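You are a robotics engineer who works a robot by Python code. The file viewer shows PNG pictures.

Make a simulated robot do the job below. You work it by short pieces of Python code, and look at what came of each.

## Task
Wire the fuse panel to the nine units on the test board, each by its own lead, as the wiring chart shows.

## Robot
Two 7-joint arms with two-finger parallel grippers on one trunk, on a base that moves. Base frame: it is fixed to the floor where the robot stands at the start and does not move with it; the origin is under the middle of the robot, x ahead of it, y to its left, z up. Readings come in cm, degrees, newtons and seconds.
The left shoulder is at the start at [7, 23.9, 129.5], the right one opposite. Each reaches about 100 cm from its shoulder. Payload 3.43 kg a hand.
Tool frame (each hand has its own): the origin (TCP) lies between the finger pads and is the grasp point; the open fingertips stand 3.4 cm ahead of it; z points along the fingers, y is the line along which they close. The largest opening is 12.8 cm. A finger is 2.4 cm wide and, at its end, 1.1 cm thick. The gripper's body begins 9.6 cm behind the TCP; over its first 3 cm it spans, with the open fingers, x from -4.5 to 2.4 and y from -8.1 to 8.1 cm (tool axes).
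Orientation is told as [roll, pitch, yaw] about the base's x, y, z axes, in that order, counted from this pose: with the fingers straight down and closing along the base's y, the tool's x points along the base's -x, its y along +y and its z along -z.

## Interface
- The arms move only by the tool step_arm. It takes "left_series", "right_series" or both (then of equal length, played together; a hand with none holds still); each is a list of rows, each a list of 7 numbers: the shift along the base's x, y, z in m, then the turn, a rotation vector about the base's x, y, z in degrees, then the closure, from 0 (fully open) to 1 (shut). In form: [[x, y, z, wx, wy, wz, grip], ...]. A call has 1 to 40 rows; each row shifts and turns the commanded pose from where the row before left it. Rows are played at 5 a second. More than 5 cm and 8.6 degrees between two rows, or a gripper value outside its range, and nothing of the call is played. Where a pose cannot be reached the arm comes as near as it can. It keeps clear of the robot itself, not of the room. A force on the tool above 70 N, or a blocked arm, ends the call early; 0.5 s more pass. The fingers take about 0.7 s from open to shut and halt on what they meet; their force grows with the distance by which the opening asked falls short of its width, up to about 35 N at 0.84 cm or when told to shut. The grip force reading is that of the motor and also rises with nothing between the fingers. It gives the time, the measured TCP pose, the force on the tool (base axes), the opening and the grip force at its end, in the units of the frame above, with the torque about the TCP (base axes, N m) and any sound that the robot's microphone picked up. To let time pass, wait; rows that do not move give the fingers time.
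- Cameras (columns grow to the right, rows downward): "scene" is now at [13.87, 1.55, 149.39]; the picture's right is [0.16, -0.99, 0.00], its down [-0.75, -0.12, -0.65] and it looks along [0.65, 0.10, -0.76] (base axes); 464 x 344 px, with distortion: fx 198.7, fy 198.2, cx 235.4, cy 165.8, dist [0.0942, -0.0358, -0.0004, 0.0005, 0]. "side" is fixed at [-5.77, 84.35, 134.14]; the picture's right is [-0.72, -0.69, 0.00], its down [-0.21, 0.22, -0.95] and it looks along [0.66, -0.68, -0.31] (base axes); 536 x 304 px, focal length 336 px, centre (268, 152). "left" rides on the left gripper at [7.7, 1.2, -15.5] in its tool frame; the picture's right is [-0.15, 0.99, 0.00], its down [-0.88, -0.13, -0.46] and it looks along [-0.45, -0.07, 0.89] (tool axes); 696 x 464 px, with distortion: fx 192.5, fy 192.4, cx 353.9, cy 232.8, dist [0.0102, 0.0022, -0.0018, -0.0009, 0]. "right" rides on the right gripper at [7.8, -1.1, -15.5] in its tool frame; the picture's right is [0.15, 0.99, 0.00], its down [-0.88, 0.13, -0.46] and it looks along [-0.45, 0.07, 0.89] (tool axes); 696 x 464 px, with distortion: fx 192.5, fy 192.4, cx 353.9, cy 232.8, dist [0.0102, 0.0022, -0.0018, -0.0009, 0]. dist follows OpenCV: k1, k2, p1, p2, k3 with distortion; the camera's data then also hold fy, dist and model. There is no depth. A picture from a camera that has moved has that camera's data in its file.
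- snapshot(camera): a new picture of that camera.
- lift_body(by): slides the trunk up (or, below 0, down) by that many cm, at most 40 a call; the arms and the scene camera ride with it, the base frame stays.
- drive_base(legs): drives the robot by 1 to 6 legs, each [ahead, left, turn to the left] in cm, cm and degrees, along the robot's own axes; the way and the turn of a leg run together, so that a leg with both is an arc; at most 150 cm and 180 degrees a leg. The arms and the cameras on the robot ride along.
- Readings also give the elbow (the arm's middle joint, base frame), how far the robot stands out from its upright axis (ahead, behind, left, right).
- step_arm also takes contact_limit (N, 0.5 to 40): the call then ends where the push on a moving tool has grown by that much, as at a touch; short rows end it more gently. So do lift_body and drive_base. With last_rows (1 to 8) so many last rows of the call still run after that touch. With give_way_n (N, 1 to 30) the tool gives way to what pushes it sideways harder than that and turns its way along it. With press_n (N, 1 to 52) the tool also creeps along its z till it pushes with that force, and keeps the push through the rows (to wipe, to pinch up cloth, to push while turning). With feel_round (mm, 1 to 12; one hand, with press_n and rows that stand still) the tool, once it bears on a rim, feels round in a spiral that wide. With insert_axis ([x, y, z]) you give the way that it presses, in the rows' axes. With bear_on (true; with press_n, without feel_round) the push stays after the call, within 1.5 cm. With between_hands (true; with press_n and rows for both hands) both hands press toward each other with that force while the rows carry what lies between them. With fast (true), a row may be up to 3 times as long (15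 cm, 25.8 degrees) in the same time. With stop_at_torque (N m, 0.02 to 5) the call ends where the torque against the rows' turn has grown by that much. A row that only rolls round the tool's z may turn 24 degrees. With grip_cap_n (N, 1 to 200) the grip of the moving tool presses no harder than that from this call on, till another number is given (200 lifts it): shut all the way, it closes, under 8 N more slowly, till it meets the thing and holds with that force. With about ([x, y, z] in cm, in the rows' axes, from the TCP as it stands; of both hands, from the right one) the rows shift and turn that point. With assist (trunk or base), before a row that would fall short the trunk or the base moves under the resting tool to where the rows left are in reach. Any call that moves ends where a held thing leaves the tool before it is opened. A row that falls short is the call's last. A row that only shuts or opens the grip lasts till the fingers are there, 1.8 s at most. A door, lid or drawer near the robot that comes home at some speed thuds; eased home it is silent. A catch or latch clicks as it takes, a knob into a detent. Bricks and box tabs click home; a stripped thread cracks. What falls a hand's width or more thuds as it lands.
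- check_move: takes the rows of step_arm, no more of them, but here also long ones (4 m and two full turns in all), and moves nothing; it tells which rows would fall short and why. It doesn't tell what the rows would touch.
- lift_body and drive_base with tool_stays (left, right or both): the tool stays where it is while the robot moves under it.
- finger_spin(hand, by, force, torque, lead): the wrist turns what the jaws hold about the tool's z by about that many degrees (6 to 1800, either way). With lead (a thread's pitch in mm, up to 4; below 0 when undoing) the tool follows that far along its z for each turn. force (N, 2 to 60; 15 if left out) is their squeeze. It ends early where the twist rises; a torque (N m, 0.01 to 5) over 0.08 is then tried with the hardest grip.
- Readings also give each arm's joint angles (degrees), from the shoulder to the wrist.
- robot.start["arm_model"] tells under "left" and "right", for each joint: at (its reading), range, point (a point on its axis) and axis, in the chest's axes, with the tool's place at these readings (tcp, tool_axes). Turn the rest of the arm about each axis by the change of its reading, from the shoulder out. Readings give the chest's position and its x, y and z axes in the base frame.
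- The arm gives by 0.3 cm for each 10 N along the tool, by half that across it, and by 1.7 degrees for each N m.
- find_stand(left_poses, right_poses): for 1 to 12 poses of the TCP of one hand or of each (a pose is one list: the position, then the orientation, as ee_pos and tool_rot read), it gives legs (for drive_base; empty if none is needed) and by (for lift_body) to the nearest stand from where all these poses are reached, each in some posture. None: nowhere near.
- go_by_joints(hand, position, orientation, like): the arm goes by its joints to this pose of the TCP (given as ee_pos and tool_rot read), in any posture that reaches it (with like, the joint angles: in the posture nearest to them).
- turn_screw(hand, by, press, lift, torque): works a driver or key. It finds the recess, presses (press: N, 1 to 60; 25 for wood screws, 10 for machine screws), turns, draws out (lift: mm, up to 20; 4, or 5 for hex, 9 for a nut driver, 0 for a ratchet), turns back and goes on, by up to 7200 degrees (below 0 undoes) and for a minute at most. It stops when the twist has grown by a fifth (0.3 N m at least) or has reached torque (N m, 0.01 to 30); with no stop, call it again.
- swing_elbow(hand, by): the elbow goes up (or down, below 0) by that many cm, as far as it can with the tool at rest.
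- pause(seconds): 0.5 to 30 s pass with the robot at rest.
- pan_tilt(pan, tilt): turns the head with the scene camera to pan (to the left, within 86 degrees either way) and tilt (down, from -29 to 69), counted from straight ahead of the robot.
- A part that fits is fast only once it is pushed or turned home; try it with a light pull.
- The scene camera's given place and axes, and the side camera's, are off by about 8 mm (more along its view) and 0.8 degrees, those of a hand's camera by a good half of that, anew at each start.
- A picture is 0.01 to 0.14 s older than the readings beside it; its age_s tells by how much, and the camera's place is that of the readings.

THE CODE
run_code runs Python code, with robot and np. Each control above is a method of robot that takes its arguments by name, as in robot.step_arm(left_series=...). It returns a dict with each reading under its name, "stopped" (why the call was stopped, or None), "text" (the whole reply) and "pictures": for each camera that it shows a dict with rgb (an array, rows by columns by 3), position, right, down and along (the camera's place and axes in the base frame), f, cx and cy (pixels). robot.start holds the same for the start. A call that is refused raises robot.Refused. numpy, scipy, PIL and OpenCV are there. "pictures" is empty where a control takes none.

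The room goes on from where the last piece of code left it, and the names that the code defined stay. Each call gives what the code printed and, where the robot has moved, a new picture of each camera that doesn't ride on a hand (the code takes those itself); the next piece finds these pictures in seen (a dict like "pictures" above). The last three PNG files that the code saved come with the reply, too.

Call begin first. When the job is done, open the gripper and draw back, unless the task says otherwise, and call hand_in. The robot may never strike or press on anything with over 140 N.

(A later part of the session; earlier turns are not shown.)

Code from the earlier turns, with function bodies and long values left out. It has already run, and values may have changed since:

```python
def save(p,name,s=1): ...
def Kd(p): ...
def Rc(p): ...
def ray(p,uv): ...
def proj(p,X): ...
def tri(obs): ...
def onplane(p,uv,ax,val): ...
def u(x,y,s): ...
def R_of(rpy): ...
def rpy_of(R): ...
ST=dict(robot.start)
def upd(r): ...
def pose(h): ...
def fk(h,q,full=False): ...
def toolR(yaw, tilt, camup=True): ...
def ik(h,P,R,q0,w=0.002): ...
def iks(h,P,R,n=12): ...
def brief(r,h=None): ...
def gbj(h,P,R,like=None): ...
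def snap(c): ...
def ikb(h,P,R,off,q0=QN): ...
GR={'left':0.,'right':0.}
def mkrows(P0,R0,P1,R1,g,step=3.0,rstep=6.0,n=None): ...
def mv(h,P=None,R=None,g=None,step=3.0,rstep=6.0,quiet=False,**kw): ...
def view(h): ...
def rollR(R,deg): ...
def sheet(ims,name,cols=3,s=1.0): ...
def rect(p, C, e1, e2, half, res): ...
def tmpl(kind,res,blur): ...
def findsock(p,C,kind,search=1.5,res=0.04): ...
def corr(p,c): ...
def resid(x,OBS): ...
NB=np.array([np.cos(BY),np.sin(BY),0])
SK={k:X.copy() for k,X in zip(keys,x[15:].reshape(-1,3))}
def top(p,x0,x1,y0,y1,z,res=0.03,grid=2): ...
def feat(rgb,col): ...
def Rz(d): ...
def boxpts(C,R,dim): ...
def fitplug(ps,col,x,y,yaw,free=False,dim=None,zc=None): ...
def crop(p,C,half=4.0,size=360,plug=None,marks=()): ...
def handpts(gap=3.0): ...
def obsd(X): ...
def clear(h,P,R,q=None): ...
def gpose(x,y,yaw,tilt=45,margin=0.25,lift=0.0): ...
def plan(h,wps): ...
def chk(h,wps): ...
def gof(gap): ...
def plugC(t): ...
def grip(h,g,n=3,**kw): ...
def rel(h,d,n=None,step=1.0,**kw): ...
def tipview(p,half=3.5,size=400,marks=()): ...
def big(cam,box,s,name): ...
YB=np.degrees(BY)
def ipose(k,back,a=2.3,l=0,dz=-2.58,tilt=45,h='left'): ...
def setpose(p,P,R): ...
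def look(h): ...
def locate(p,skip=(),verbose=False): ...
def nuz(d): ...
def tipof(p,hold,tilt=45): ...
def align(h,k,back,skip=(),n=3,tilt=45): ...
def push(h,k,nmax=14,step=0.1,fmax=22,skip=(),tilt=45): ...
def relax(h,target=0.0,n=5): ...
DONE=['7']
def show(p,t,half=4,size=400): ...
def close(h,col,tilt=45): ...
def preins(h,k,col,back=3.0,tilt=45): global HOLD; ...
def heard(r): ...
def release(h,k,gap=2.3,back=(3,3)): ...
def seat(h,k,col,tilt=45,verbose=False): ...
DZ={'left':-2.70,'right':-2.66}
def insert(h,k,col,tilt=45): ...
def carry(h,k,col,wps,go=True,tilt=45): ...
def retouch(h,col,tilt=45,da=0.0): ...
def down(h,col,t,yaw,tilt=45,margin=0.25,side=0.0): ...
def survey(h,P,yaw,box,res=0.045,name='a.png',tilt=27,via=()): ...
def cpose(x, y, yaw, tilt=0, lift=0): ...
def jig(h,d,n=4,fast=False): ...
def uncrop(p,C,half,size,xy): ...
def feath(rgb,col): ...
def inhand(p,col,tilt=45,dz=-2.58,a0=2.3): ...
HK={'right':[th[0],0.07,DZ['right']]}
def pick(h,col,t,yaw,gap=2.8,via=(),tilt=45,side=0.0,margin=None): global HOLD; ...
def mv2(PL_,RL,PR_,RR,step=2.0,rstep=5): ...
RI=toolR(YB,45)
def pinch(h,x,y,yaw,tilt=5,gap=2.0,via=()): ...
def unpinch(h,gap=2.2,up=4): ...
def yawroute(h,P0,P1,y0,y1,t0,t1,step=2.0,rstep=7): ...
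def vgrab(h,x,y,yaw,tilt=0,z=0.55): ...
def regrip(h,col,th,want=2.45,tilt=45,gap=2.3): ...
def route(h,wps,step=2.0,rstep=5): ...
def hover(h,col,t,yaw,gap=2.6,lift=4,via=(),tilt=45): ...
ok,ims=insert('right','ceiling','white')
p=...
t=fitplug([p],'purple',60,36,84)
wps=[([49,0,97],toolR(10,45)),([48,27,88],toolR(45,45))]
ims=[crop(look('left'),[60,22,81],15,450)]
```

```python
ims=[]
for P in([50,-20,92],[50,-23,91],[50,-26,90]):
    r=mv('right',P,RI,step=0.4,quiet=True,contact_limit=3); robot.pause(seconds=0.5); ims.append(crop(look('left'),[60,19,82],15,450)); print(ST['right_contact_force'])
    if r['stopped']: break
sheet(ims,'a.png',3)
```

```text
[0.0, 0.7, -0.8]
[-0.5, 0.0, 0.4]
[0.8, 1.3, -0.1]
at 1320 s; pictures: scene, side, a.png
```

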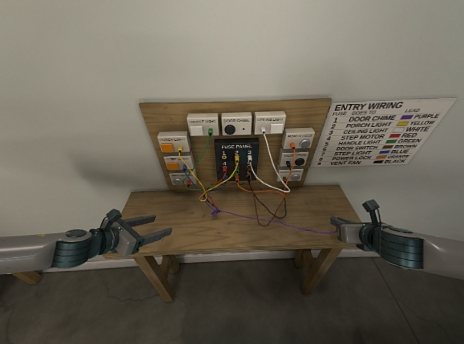

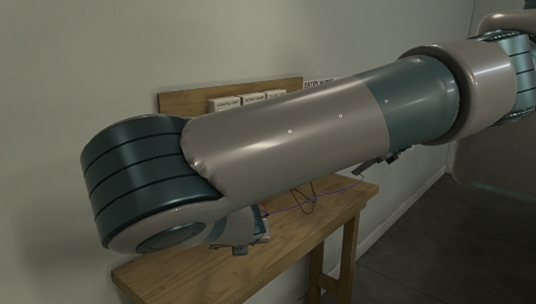

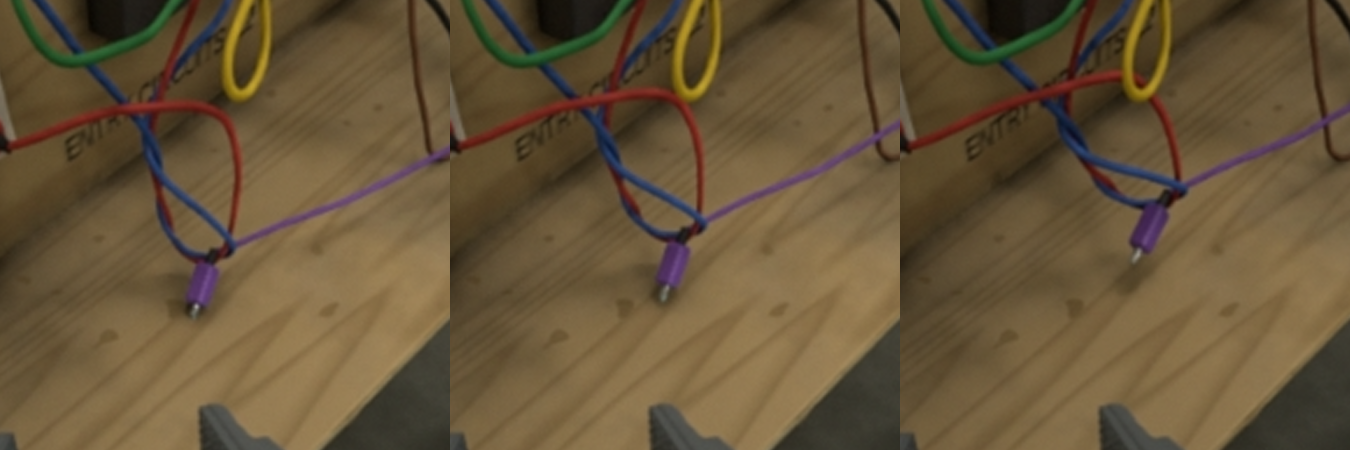

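```python
ims=[]
for P in([50,-28.5,89],[50,-31,88],[50,-33,87]):
    r=mv('right',P,RI,step=0.25,quiet=True,contact_limit=2.5); r2=upd(robot.pause(seconds=0.6)); ims.append(crop(look('left'),[59,15,82],14,450)); print(r2.get('right_mean force'),heard(r),heard(r2))
    if r['stopped']: break
sheet(ims,'a.png',3)
```

```text
[0.21, -0.02, 0.14] [] []
[0.29, 0.85, -0.26] [] []
[0.46, 1.12, -0.08] [] []
at 1329 s; pictures: scene, side, a.png
```

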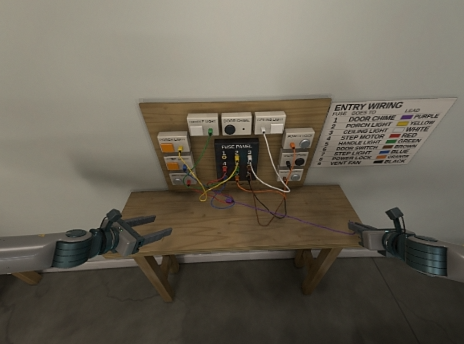

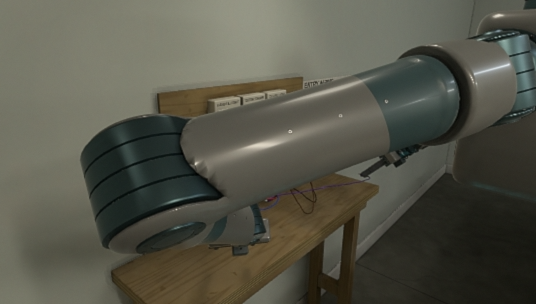

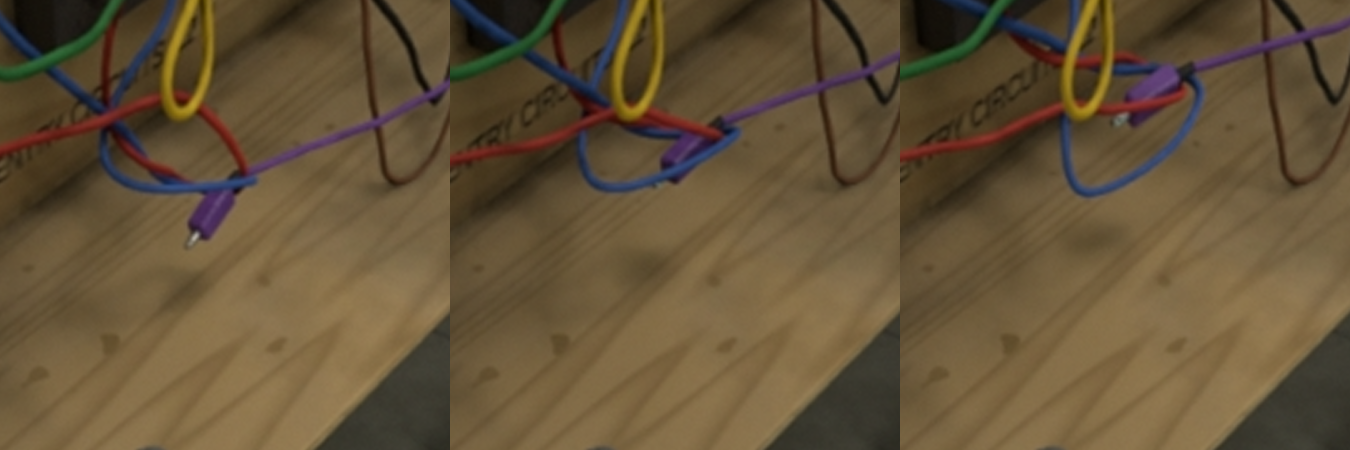

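```python
ims=[]
for i in range(4):
    r=rel('right',[0,-0.7,-0.6],step=0.15,contact_limit=2.5); r2=upd(robot.pause(seconds=0.6)); F=np.array(r2.get('right_mean force')); print(F,heard(r),heard(r2),r['stopped'])
    ims.append(crop(look('left'),[59,10,82],13,400))
    if r['stopped'] or np.linalg.norm(F)>2.8 or np.linalg.norm(F)<0.55: break
sheet(ims,'a.png',4)
```

```text
[0.2  1.37 0.18] [] [] None
[-0.05  0.4  -0.29] [] ['heard: thud'] None
at 1334 s; pictures: scene, side, a.png
```

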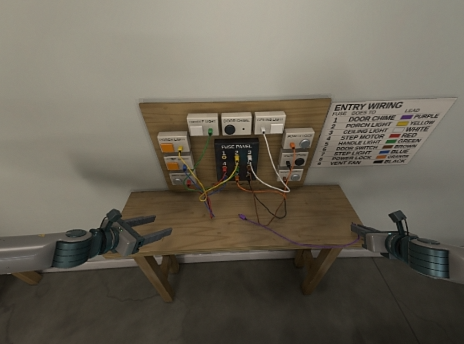

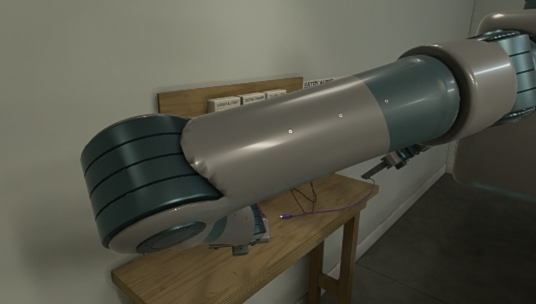

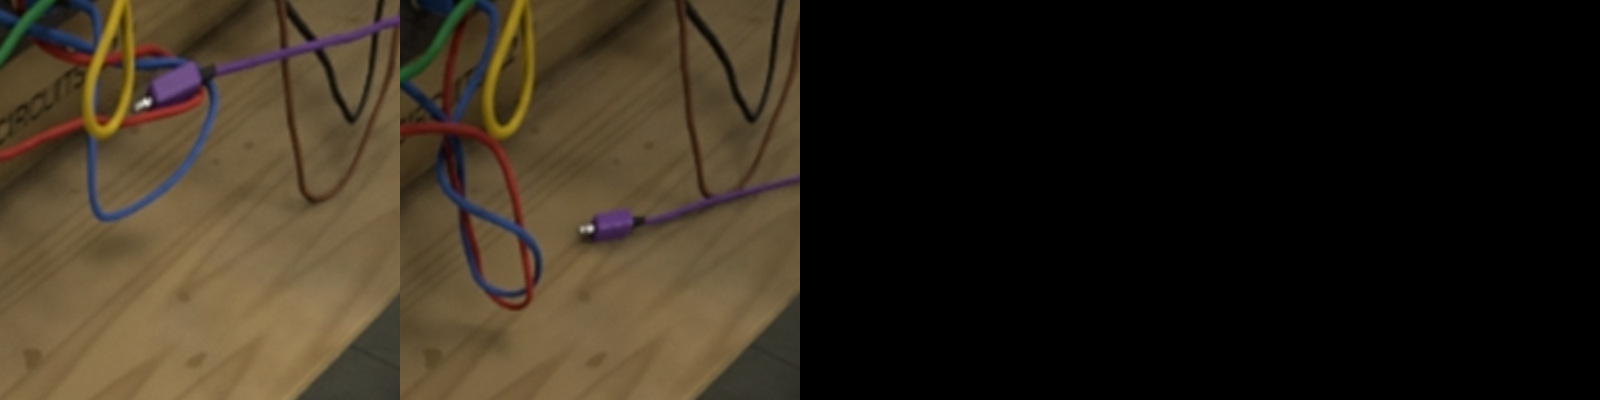

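```python
route('right',[([51,-30,90],RI)],step=1)
GR['left']=gof(7); route('left',[([54,22,92],toolR(0,65))],step=3); p0=locate(look('left'),DONE)
p=survey('left',[47,8,87],10,(44,70,-14,24),0.045,'b.png',via=[([48,16,92],toolR(5,45))])
sheet([crop(p0,SK[k]-NB*1.5,3.5,300,(SK[k]-NB*1.2,Rz(YB))) for k in('4','7','steplight','stepmotor')],'a.png',4)
```

```text
at 1343 s; pictures: scene, side, b.png, a.png
```

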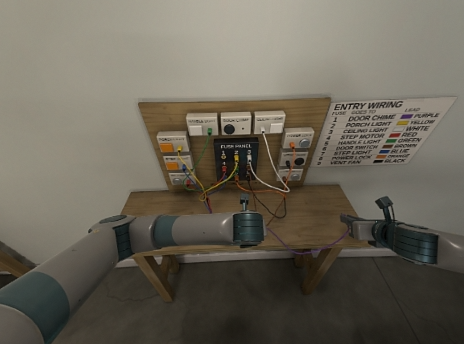

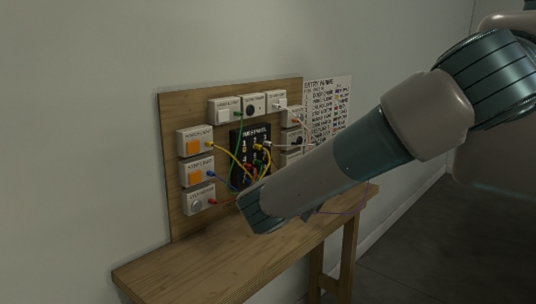

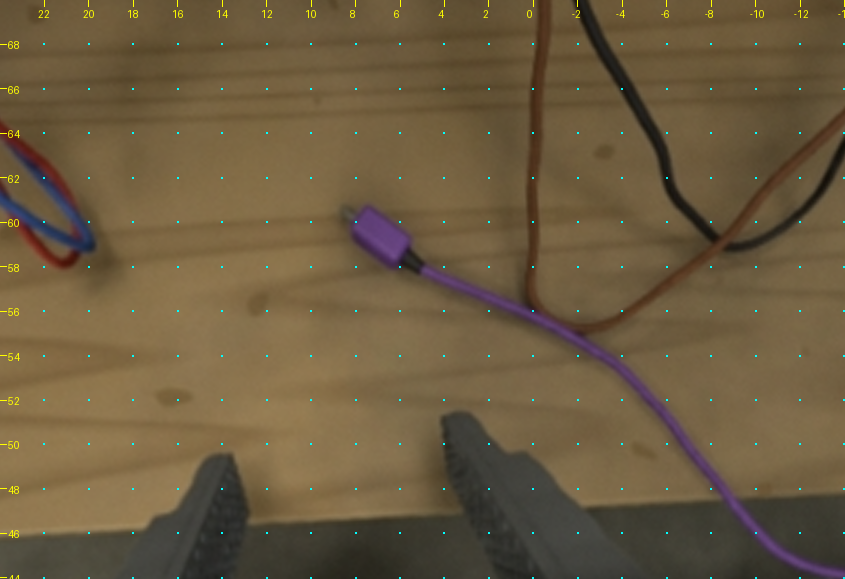

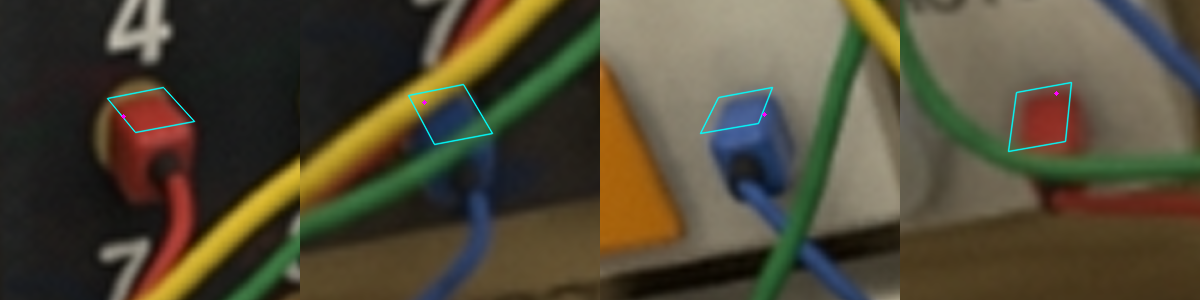

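```python
t=fitplug([p],'purple',59.2,6.8,53); print(t)
plan('left',[gpose(t[0],t[1],35,lift=4),gpose(t[0],t[1],35)]); chk('left',[gpose(t[0],t[1],35,lift=4),gpose(t[0],t[1],35)])
HR=list(HK['right'])
ims=pick('left','purple',t,35,2.7)
sheet(ims,'a.png',4)
```

```text
[59.09  6.85 51.46]
   [57.2  5.5 85.3] [  52.    1.  -86.   87.   10. -111.  -69.] err 0.0 {'fing': 10.8, 'body': 14.9, 'tab': 10.9, 'arm': 17.1}
   [57.2  5.5 81.3] [  49.    0.  -87.   83.    8. -107.  -68.] err 0.0 {'fing': 11.0, 'body': 14.9, 'tab': 6.9, 'arm': 13.1}
check: every row is in reach
{'fing': 10.7, 'body': 14.9, 'tab': 11.1, 'arm': 17.6} [  52.    1.  -86.   88.   10. -112.  -69.]
plug [59.1   6.86 54.54]
touch -0.04 [-0.1, -0.1, 0.8] True
gap 1.29 gf 35.0 F [-0.3, 0.4, 0.5] z 81.31 inhand [ 2.72 -0.01 -1.36]
gap 1.24 gf 34.9 F [-0.5, 1.4, 0.3] z 81.31 inhand [ 2.4   0.   -0.26]
at 1355 s; pictures: scene, side, a.png
```

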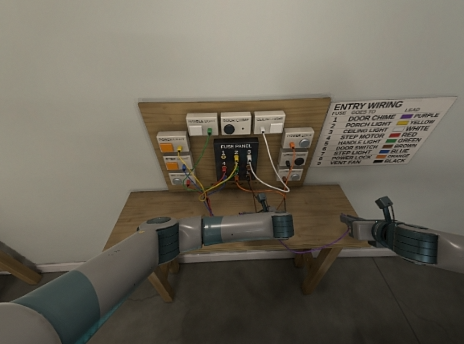

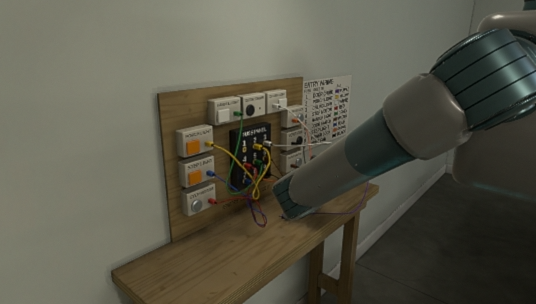

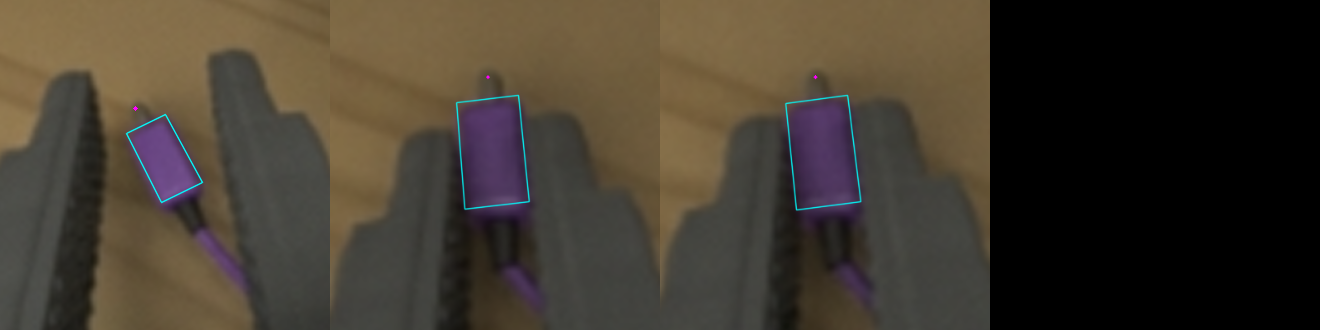

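```python
print(tri([(seen['scene'],(290,190)),(seen['side'],(330,143))]))
rel('left',[-1,0,1.5])
mv2([50,6,90],toolR(10,45),[50,-28,96],RI)
mv2([52,13,103],RI,[53,-16,107],RI)
HOLD=[HK['left'][0],0.0,DZ['left']]
p,th,im=preins('left','1','purple'); ims=[crop(p,SK['1']-NB*4,9,450,marks=[SK['1']])]
sheet(ims,'a.png',1)
```

```text
(array([ 54.78,  -9.49, 101.35]), [0.52, 0.52])
left pos [49.92, 5.92, 90.04] rot [-0.1, 45.2, -169.8] F [0.0, 0.0, -1.2] gap 1.24 gf 35.2 q [  54.   10.  -92.  115.   10. -112.  -78.] elb [38.68, 36.27, 104.36]
right pos [49.98, -27.73, 96.03] rot [-0.1, 45.1, -177.1] F [-0.9, -0.3, -0.8] gap 1.26 gf 35.2 q [  55.   75.  -84.  136.   18.  -60. -102.] elb [15.98, -56.36, 121.83]
left pos [52.2, 12.99, 102.95] rot [-0.1, 44.7, -176.8] F [0.0, -0.6, -0.7] gap 1.24 gf 35.3 q [  68.   21.  -84.  132.   26. -112.  -84.] elb [42.11, 44.87, 114.09]
right pos [53.04, -15.94, 107.05] rot [0.3, 45.1, -176.6] F [0.7, 0.2, -0.2] gap 1.26 gf 35.0 q [  71.   57.  -79.  142.   35.  -87. -100.] elb [29.1, -49.88, 121.6]
inhand [ 2.44  0.01 -1.15] gap 1.24 F [-0.1, -0.4, 0.6] [ 72.  24. -82. 115.  29. -96. -94.]
at 1363 s; pictures: scene, side, a.png
```

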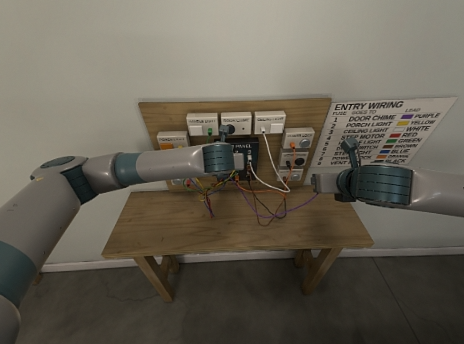

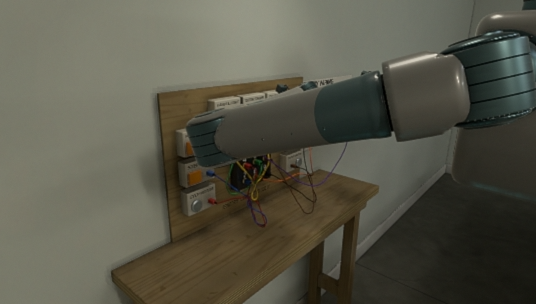

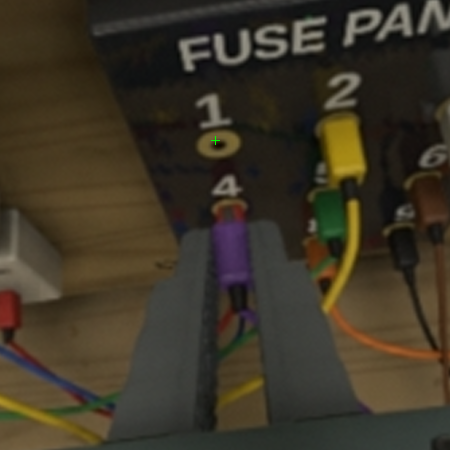

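```python
HOLD=[2.42,0.0,DZ['left']]
ok,ims=insert('left','1','purple'); print(ok)
if ok:
    ims.append(release('left','1'))
    route('left',[([55,15,111],RI),([54,42,106],toolR(0,45))],step=3)
    HOLD=[HR[0],0.05,-2.55]
    route('right',[([55,-6,115],RI),([57,6,116.6],RI)])
    p,th,im=preins('right','chime','purple'); ims.append(crop(p,SK['chime']-NB*4,9,330,marks=[SK['chime']])); print(HR)
sheet(ims,'a.png',4)
```

```text
locate ['1'] [ 0.14  0.12  0.1   0.02 -0.05  0.04] rms px 0.06
tip [-3.07 -0.04 -0.07] rot [0.4  0.27 0.15]
tip [-0.37  0.07  0.17] rot [0.46 0.19 0.13]
tip [-0.31 -0.   -0.14] rot [0.45 0.23 0.33]
tip [-0.34 -0.08  0.09] rot [0.5  0.12 0.2 ]
touch tip [ 0.31 -0.13 -0.12] [-0.11 -0.19 -1.5 ] []
4 F [-9.76  1.55  0.26] tip [ 0.74 -0.07 -0.07] ['heard: snap']
end tip [ 0.91 -0.16 -0.13] F [-16.36   1.16   0.32] snap True inhand [ 2.39  0.01 -1.27]
pull [ 2.75 -0.79  0.09] tip [ 0.94 -0.15 -0.13]
True
inhand [2.63 0.04 1.44] gap 1.26 F [-0.4, -0.1, -0.2] [ 89.  21. -83. 114.  47. -94. -94.]
[np.float64(2.605208234857909), np.float64(0.06628670166373726), -2.58]
at 1399 s; pictures: scene, side, a.png
```

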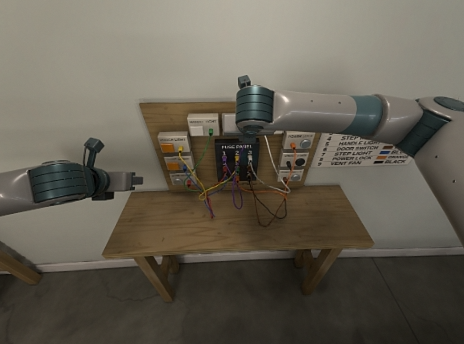

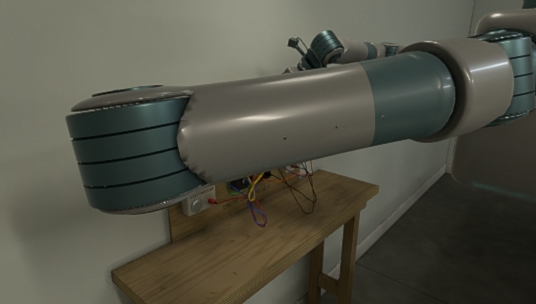

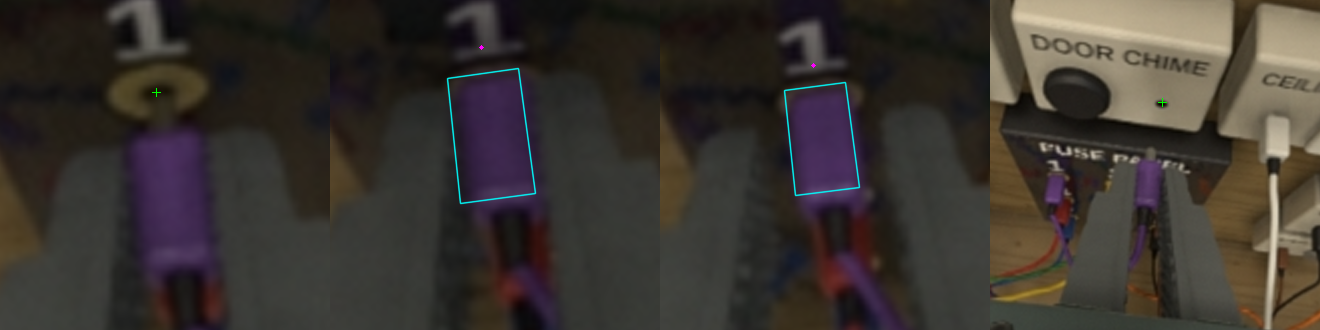

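```python
HOLD=[2.62,0.04,-2.55]
ok,ims=insert('right','chime','purple'); print(ok)
if ok:
    ims.append(release('right','chime',gap=2.1))
    route('right',[([55,5,121],RI),([52,-22,112],toolR(0,45))],step=3)
sheet(ims,'a.png',4); big('scene',(130,90,380,260),5,'b.png');
```

```text
locate ['chime'] [ 0.06 -0.02  0.04 -0.   -0.02 -0.01] rms px 0.02
tip [-2.98  0.24 -0.11] rot [-0.07  0.01  0.  ]
tip [-0.41 -0.01  0.15] rot [ 0.01  0.14 -0.11]
tip [-0.36 -0.02 -0.01] rot [-0.12  0.02 -0.01]
no sockets seen
touch tip [ 0.15 -0.08  0.03] [-0.35  0.92  0.2 ] []
no sockets seen
4 F [-11.3   -0.74   0.32] tip [ 0.46 -0.06  0.03] []
no sockets seen
5 F [-9.61 -0.49  0.38] tip [ 0.68 -0.    0.08] ['heard: snap']
no sockets seen
end tip [ 0.71 -0.15  0.07] F [-15.2   -1.59   0.96] snap True inhand [2.61 0.05 0.75]
no sockets seen
pull [2.51 0.63 0.78] tip [ 0.82 -0.08  0.04]
True
no sockets seen
at 1424 s; pictures: scene, side, a.png, b.png
```

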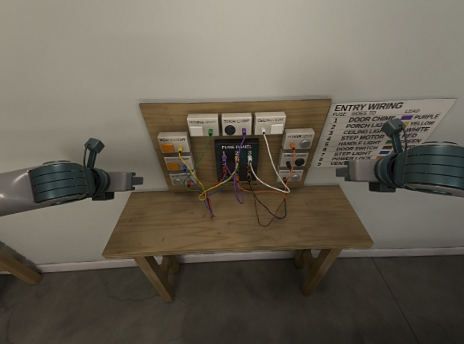

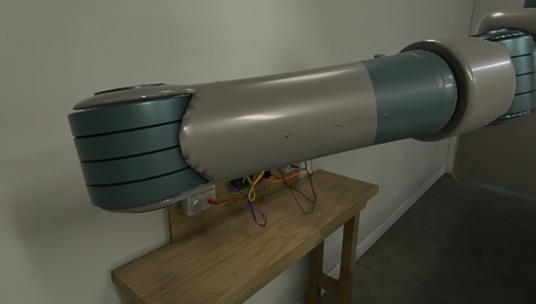

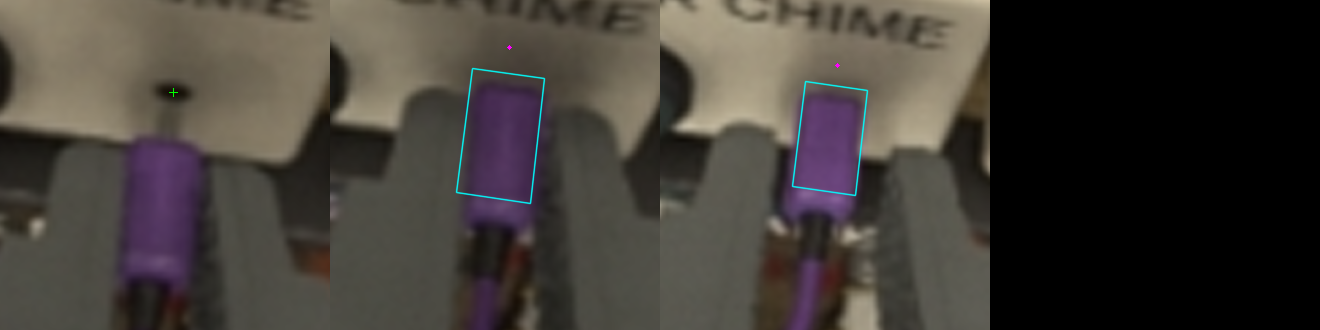

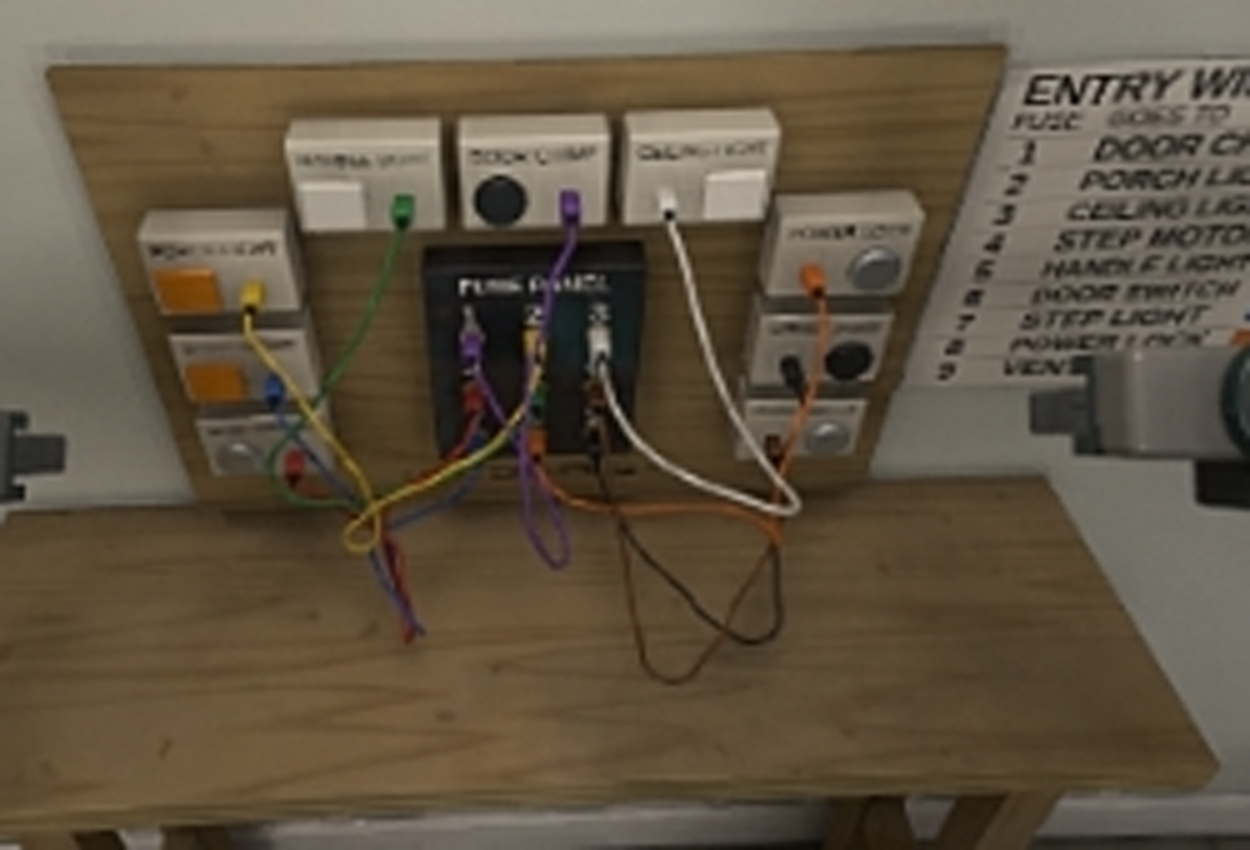

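```python
from PIL import Image
for c in ('left','right','scene'):
    p=robot.snapshot(camera=c)['pictures'][c]
    im=Image.fromarray(p['rgb'].astype('uint8')); im=im.resize((im.width*2,im.height*2),Image.LANCZOS); im.save(f'fin_{c}.png')
print({k:np.round(v,1) for k,v in SK.items()})
```

```text
{'1': array([ 71.2,  14.4, 101.5]), '2': array([ 71.5,   9.4, 101.6]), '3': array([ 71.7,   4.4, 101.6]), '4': array([71.2, 14.4, 96. ]), '5': array([71.5,  9.4, 96.1]), '6': array([71.7,  4.4, 96.1]), '7': array([71.2, 14.4, 90.6]), '8': array([71.5,  9.4, 90.6]), '9': array([71.7,  4.4, 90.6]), 'handle': array([ 71. ,  18.5, 114.1]), 'chime': array([ 71.6,   7. , 114.1]), 'ceiling': array([ 71.9,   0.3, 114.1]), 'porch': array([ 70.4,  30. , 107. ]), 'steplight': array([70.4, 30. , 98. ]), 'power': array([ 72.5, -11.2, 107.1]), 'vent': array([ 72.5, -11.2,  98.1]), 'stepmotor': array([70.4, 30. , 89. ]), 'doorsw': array([ 72.5, -11.2,  89. ])}
at 1424 s; pictures: fin_left.png, fin_right.png, fin_scene.png
```

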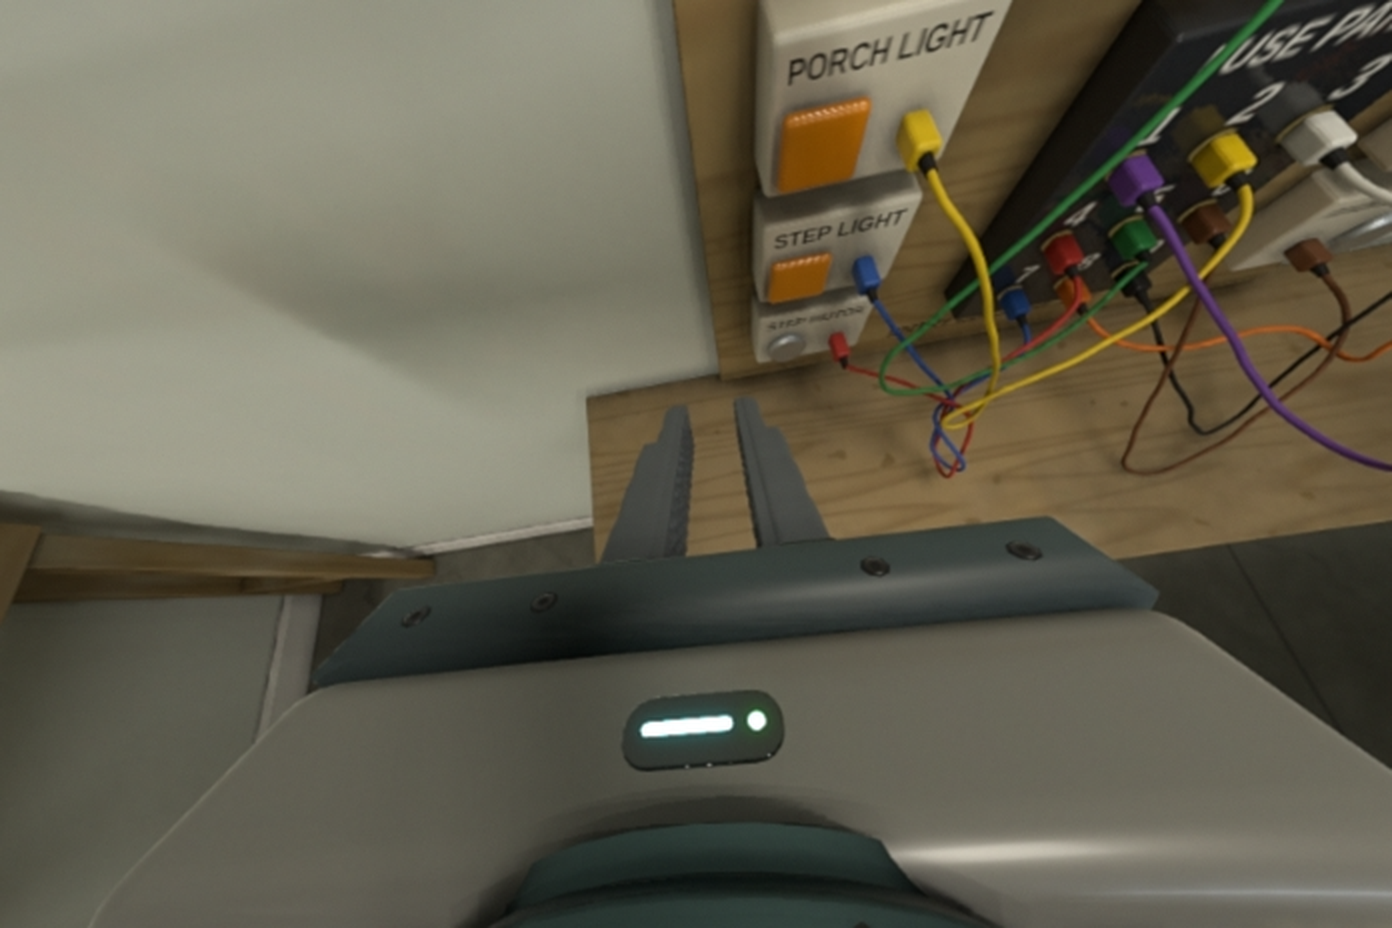

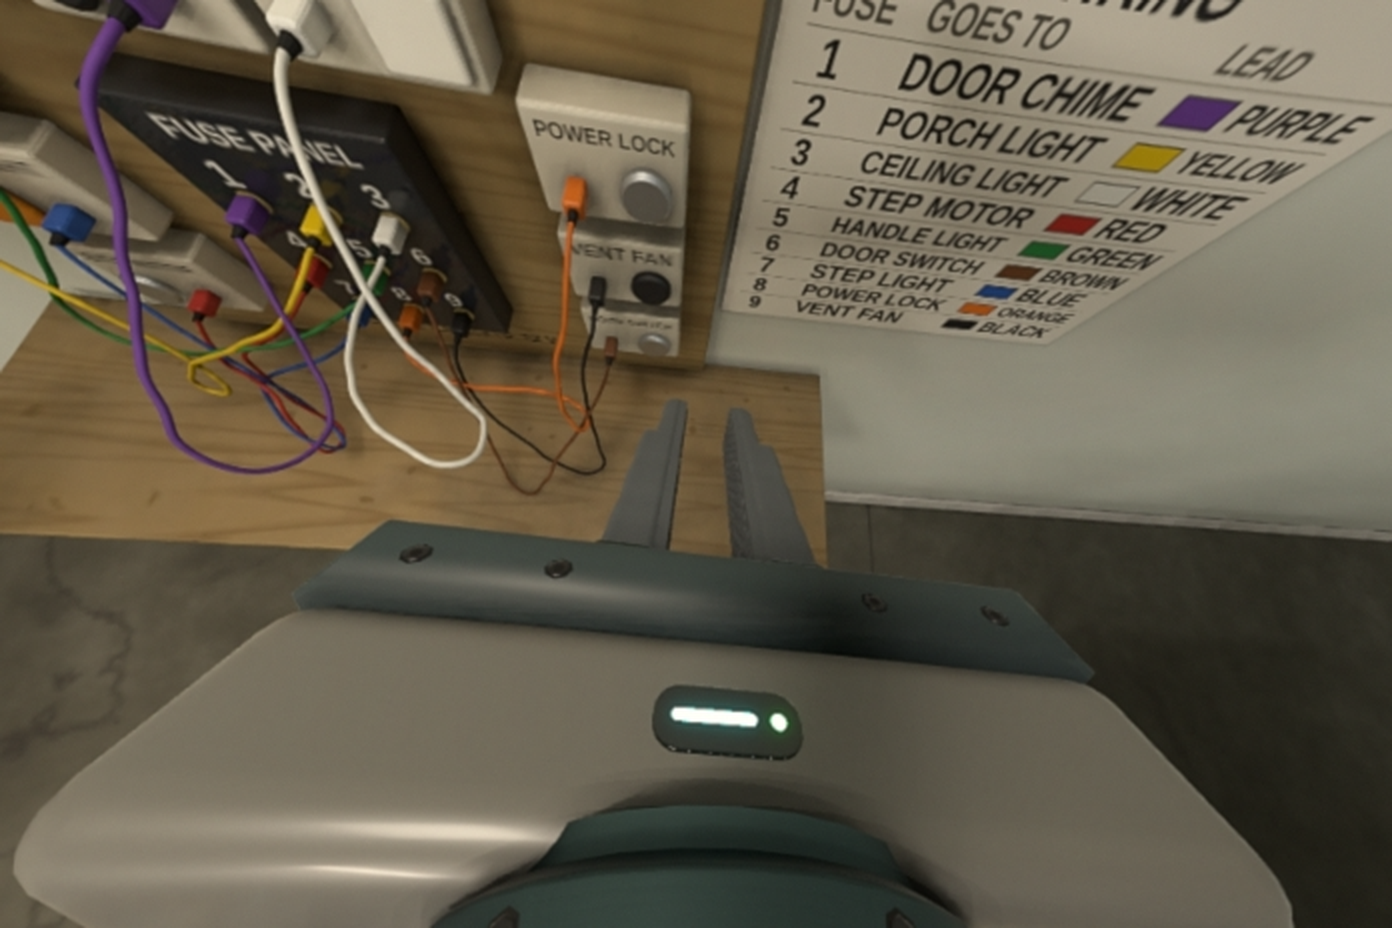

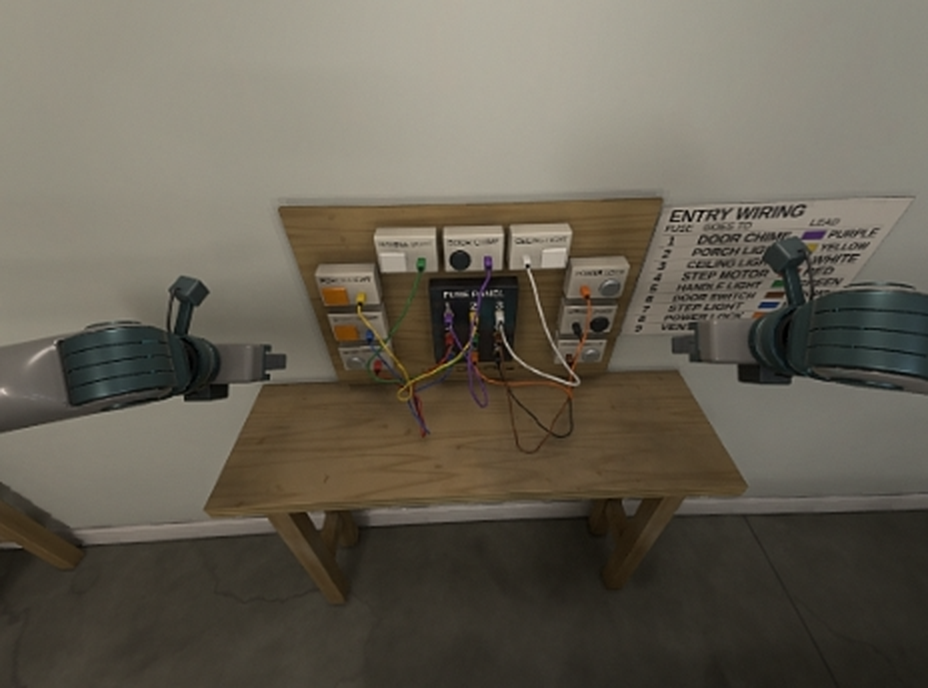

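```python
print(pose('right')[0],pose('left')[0])
route('right',[(np.array([52,-22,122.]),toolR(0,45)),(np.array([54,4,121.]),toolR(0,50))])
p=look('right')
im=Image.fromarray(p['rgb']); im.resize((1392,928),Image.LANCZOS).save('fin_top.png')
sheet([crop(p,SK[k]-NB*1.5,3.5,360) for k in ('handle','chime','ceiling','1','2','3')],'fin_crops.png',3)
```

```text
[ 52.06 -22.   112.01] [ 53.94  42.03 106.06]
at 1429 s; pictures: scene, side, fin_top.png, fin_crops.png
```

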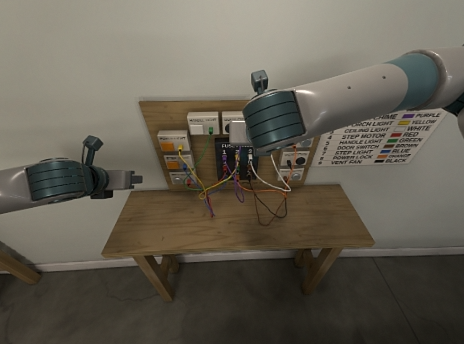

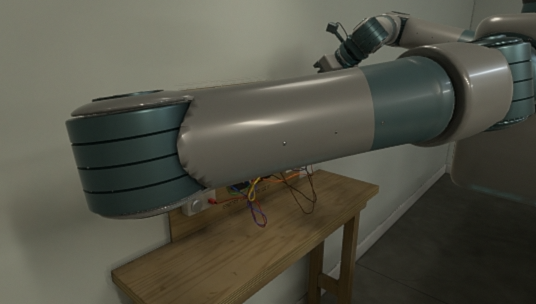

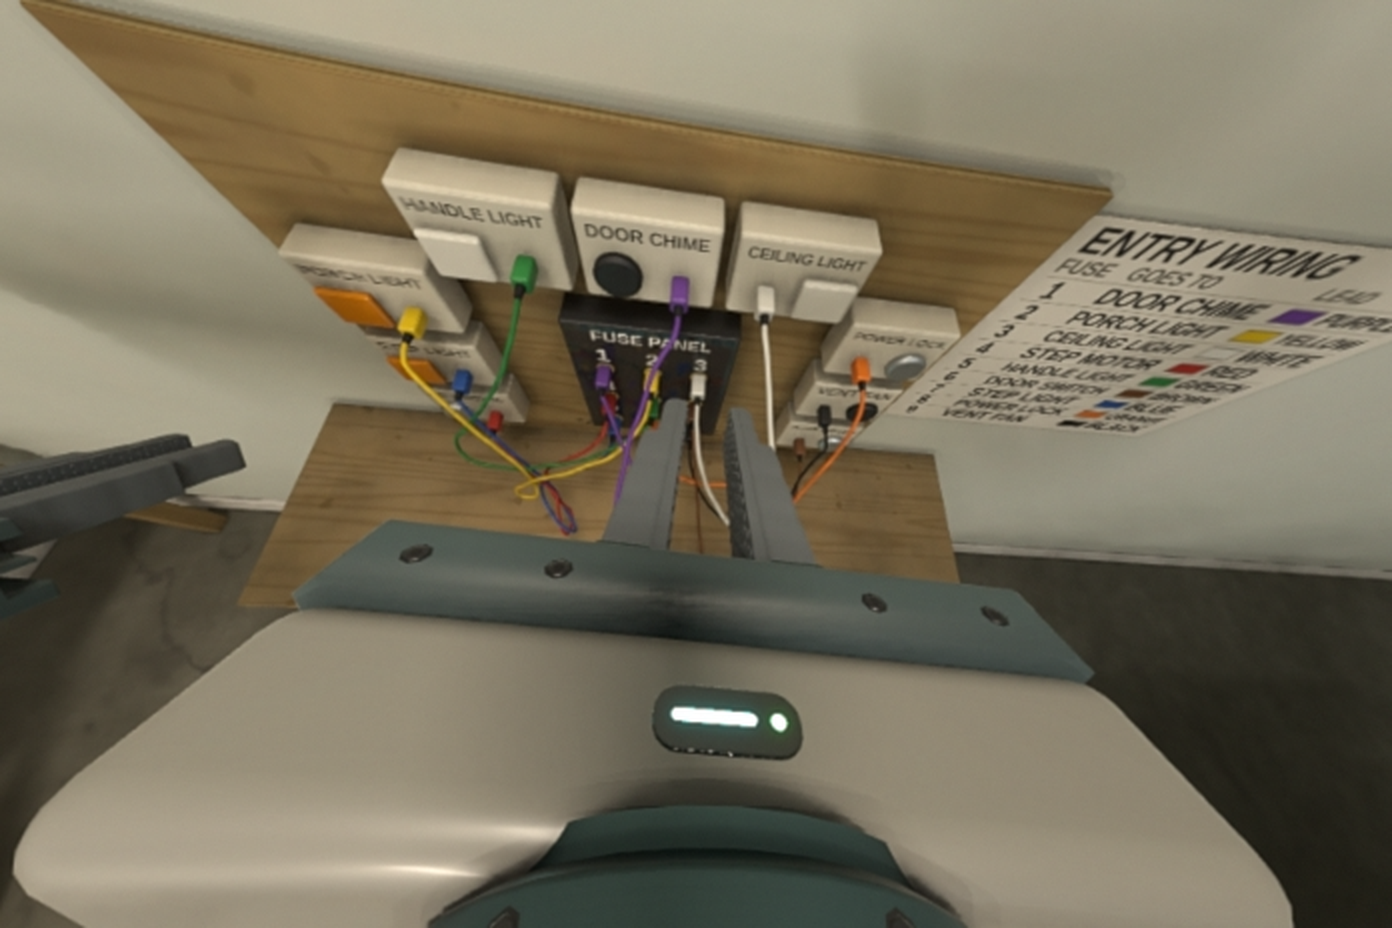

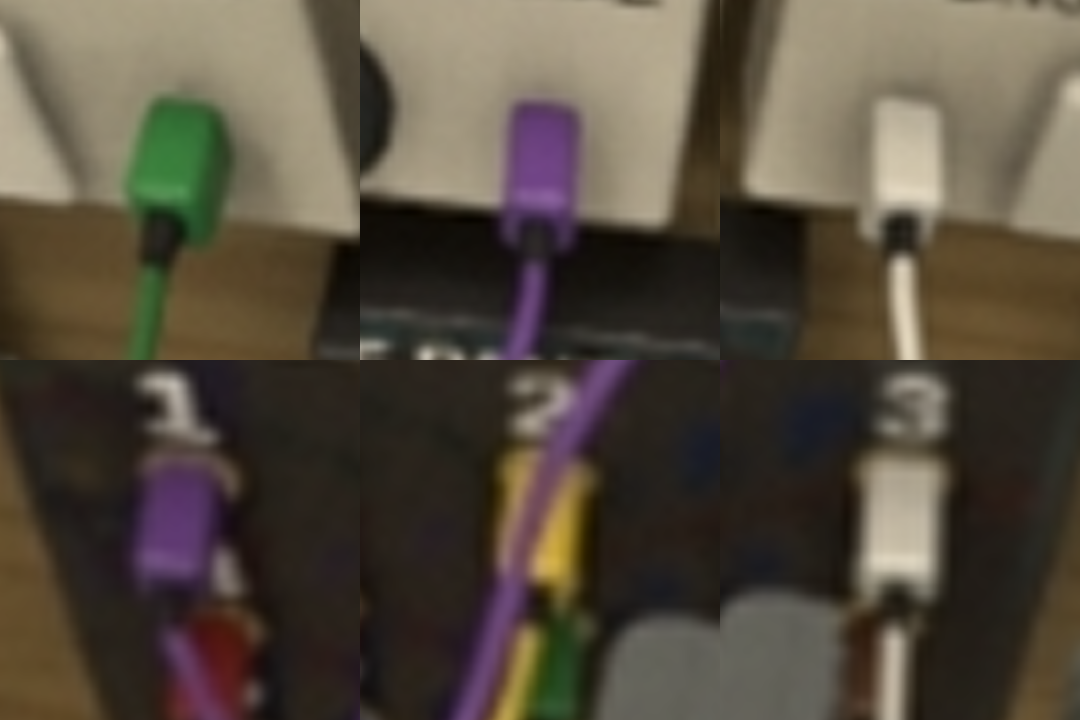

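```python
route('right',[(np.array([52,-22,122.]),toolR(0,45))])
route('left',[(np.array([52,42,118.]),toolR(0,45))])
r=grip('left',0.0,6); r=grip('right',0.0,6)
r=robot.drive_base(legs=[[-12,0,0]]); print(r['stopped'])
r=robot.pause(seconds=4); print(r['text'][:1500])
big('scene',(140,80,400,250),5,'fin_scene.png')
for c in ('left','right'):
    p=robot.snapshot(camera=c)['pictures'][c]
    Image.fromarray(p['rgb']).resize((1392,928),Image.LANCZOS).save(f'fin_{c}.png')
```

```text
stopped in leg 1: the robot was blocked (the scanner: something stands in the base's way); the commanded pose is now the measured one
clock: 1446.8
left_ee_pos: [46.76, 41.88, 117.96]
left_tool_rot: [-0.1, 44.9, -179.8]
left_contact_force: [-0.3, -0.7, 0.6]
left_mean force: [0.08, -0.02, 0.02]
left_ft_torque: [-0.03, -0.02, 0.0]
left_finger_gap: 12.8
left_finger_force: 0.1
left_joint angles: [88.4, 71.8, -77.1, 141.2, 56.2, -81.6, -109.5]
left_elbow: [15.24, 71.77, 129.91]
right_ee_pos: [46.86, -21.98, 121.93]
right_tool_rot: [0.1, 44.8, -180.0]
right_contact_force: [-0.3, 0.0, -0.2]
right_mean force: [0.05, 0.2, -0.07]
right_ft_torque: [0.01, 0.02, 0.02]
right_finger_gap: 12.78
right_finger_force: 0.0
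right_joint angles: [105.9, 66.1, -89.6, 140.9, 62.1, -83.0, -103.6]
right_elbow: [18.13, -53.47, 135.44]
trunk travel left (down, up): [-77.7, 16.3]
robot x, y, heading: [-7.97, 8.73, 0.1]
stands out: [58.3, 29.9, 70.7, 68.5]
chest position: [-7.81, 8.27, 129.7]
chest axes: [[1.0, -0.0005, -0.0029], [0.0005, 1.0, -0.0001], [0.0029, 0.0001, 1.0]]
head pan, tilt: [0.0, 42.1]
stops so far: 1
at 1447 s; pictures: scene, side, fin_scene.png, fin_left.png, fin_right.png
```

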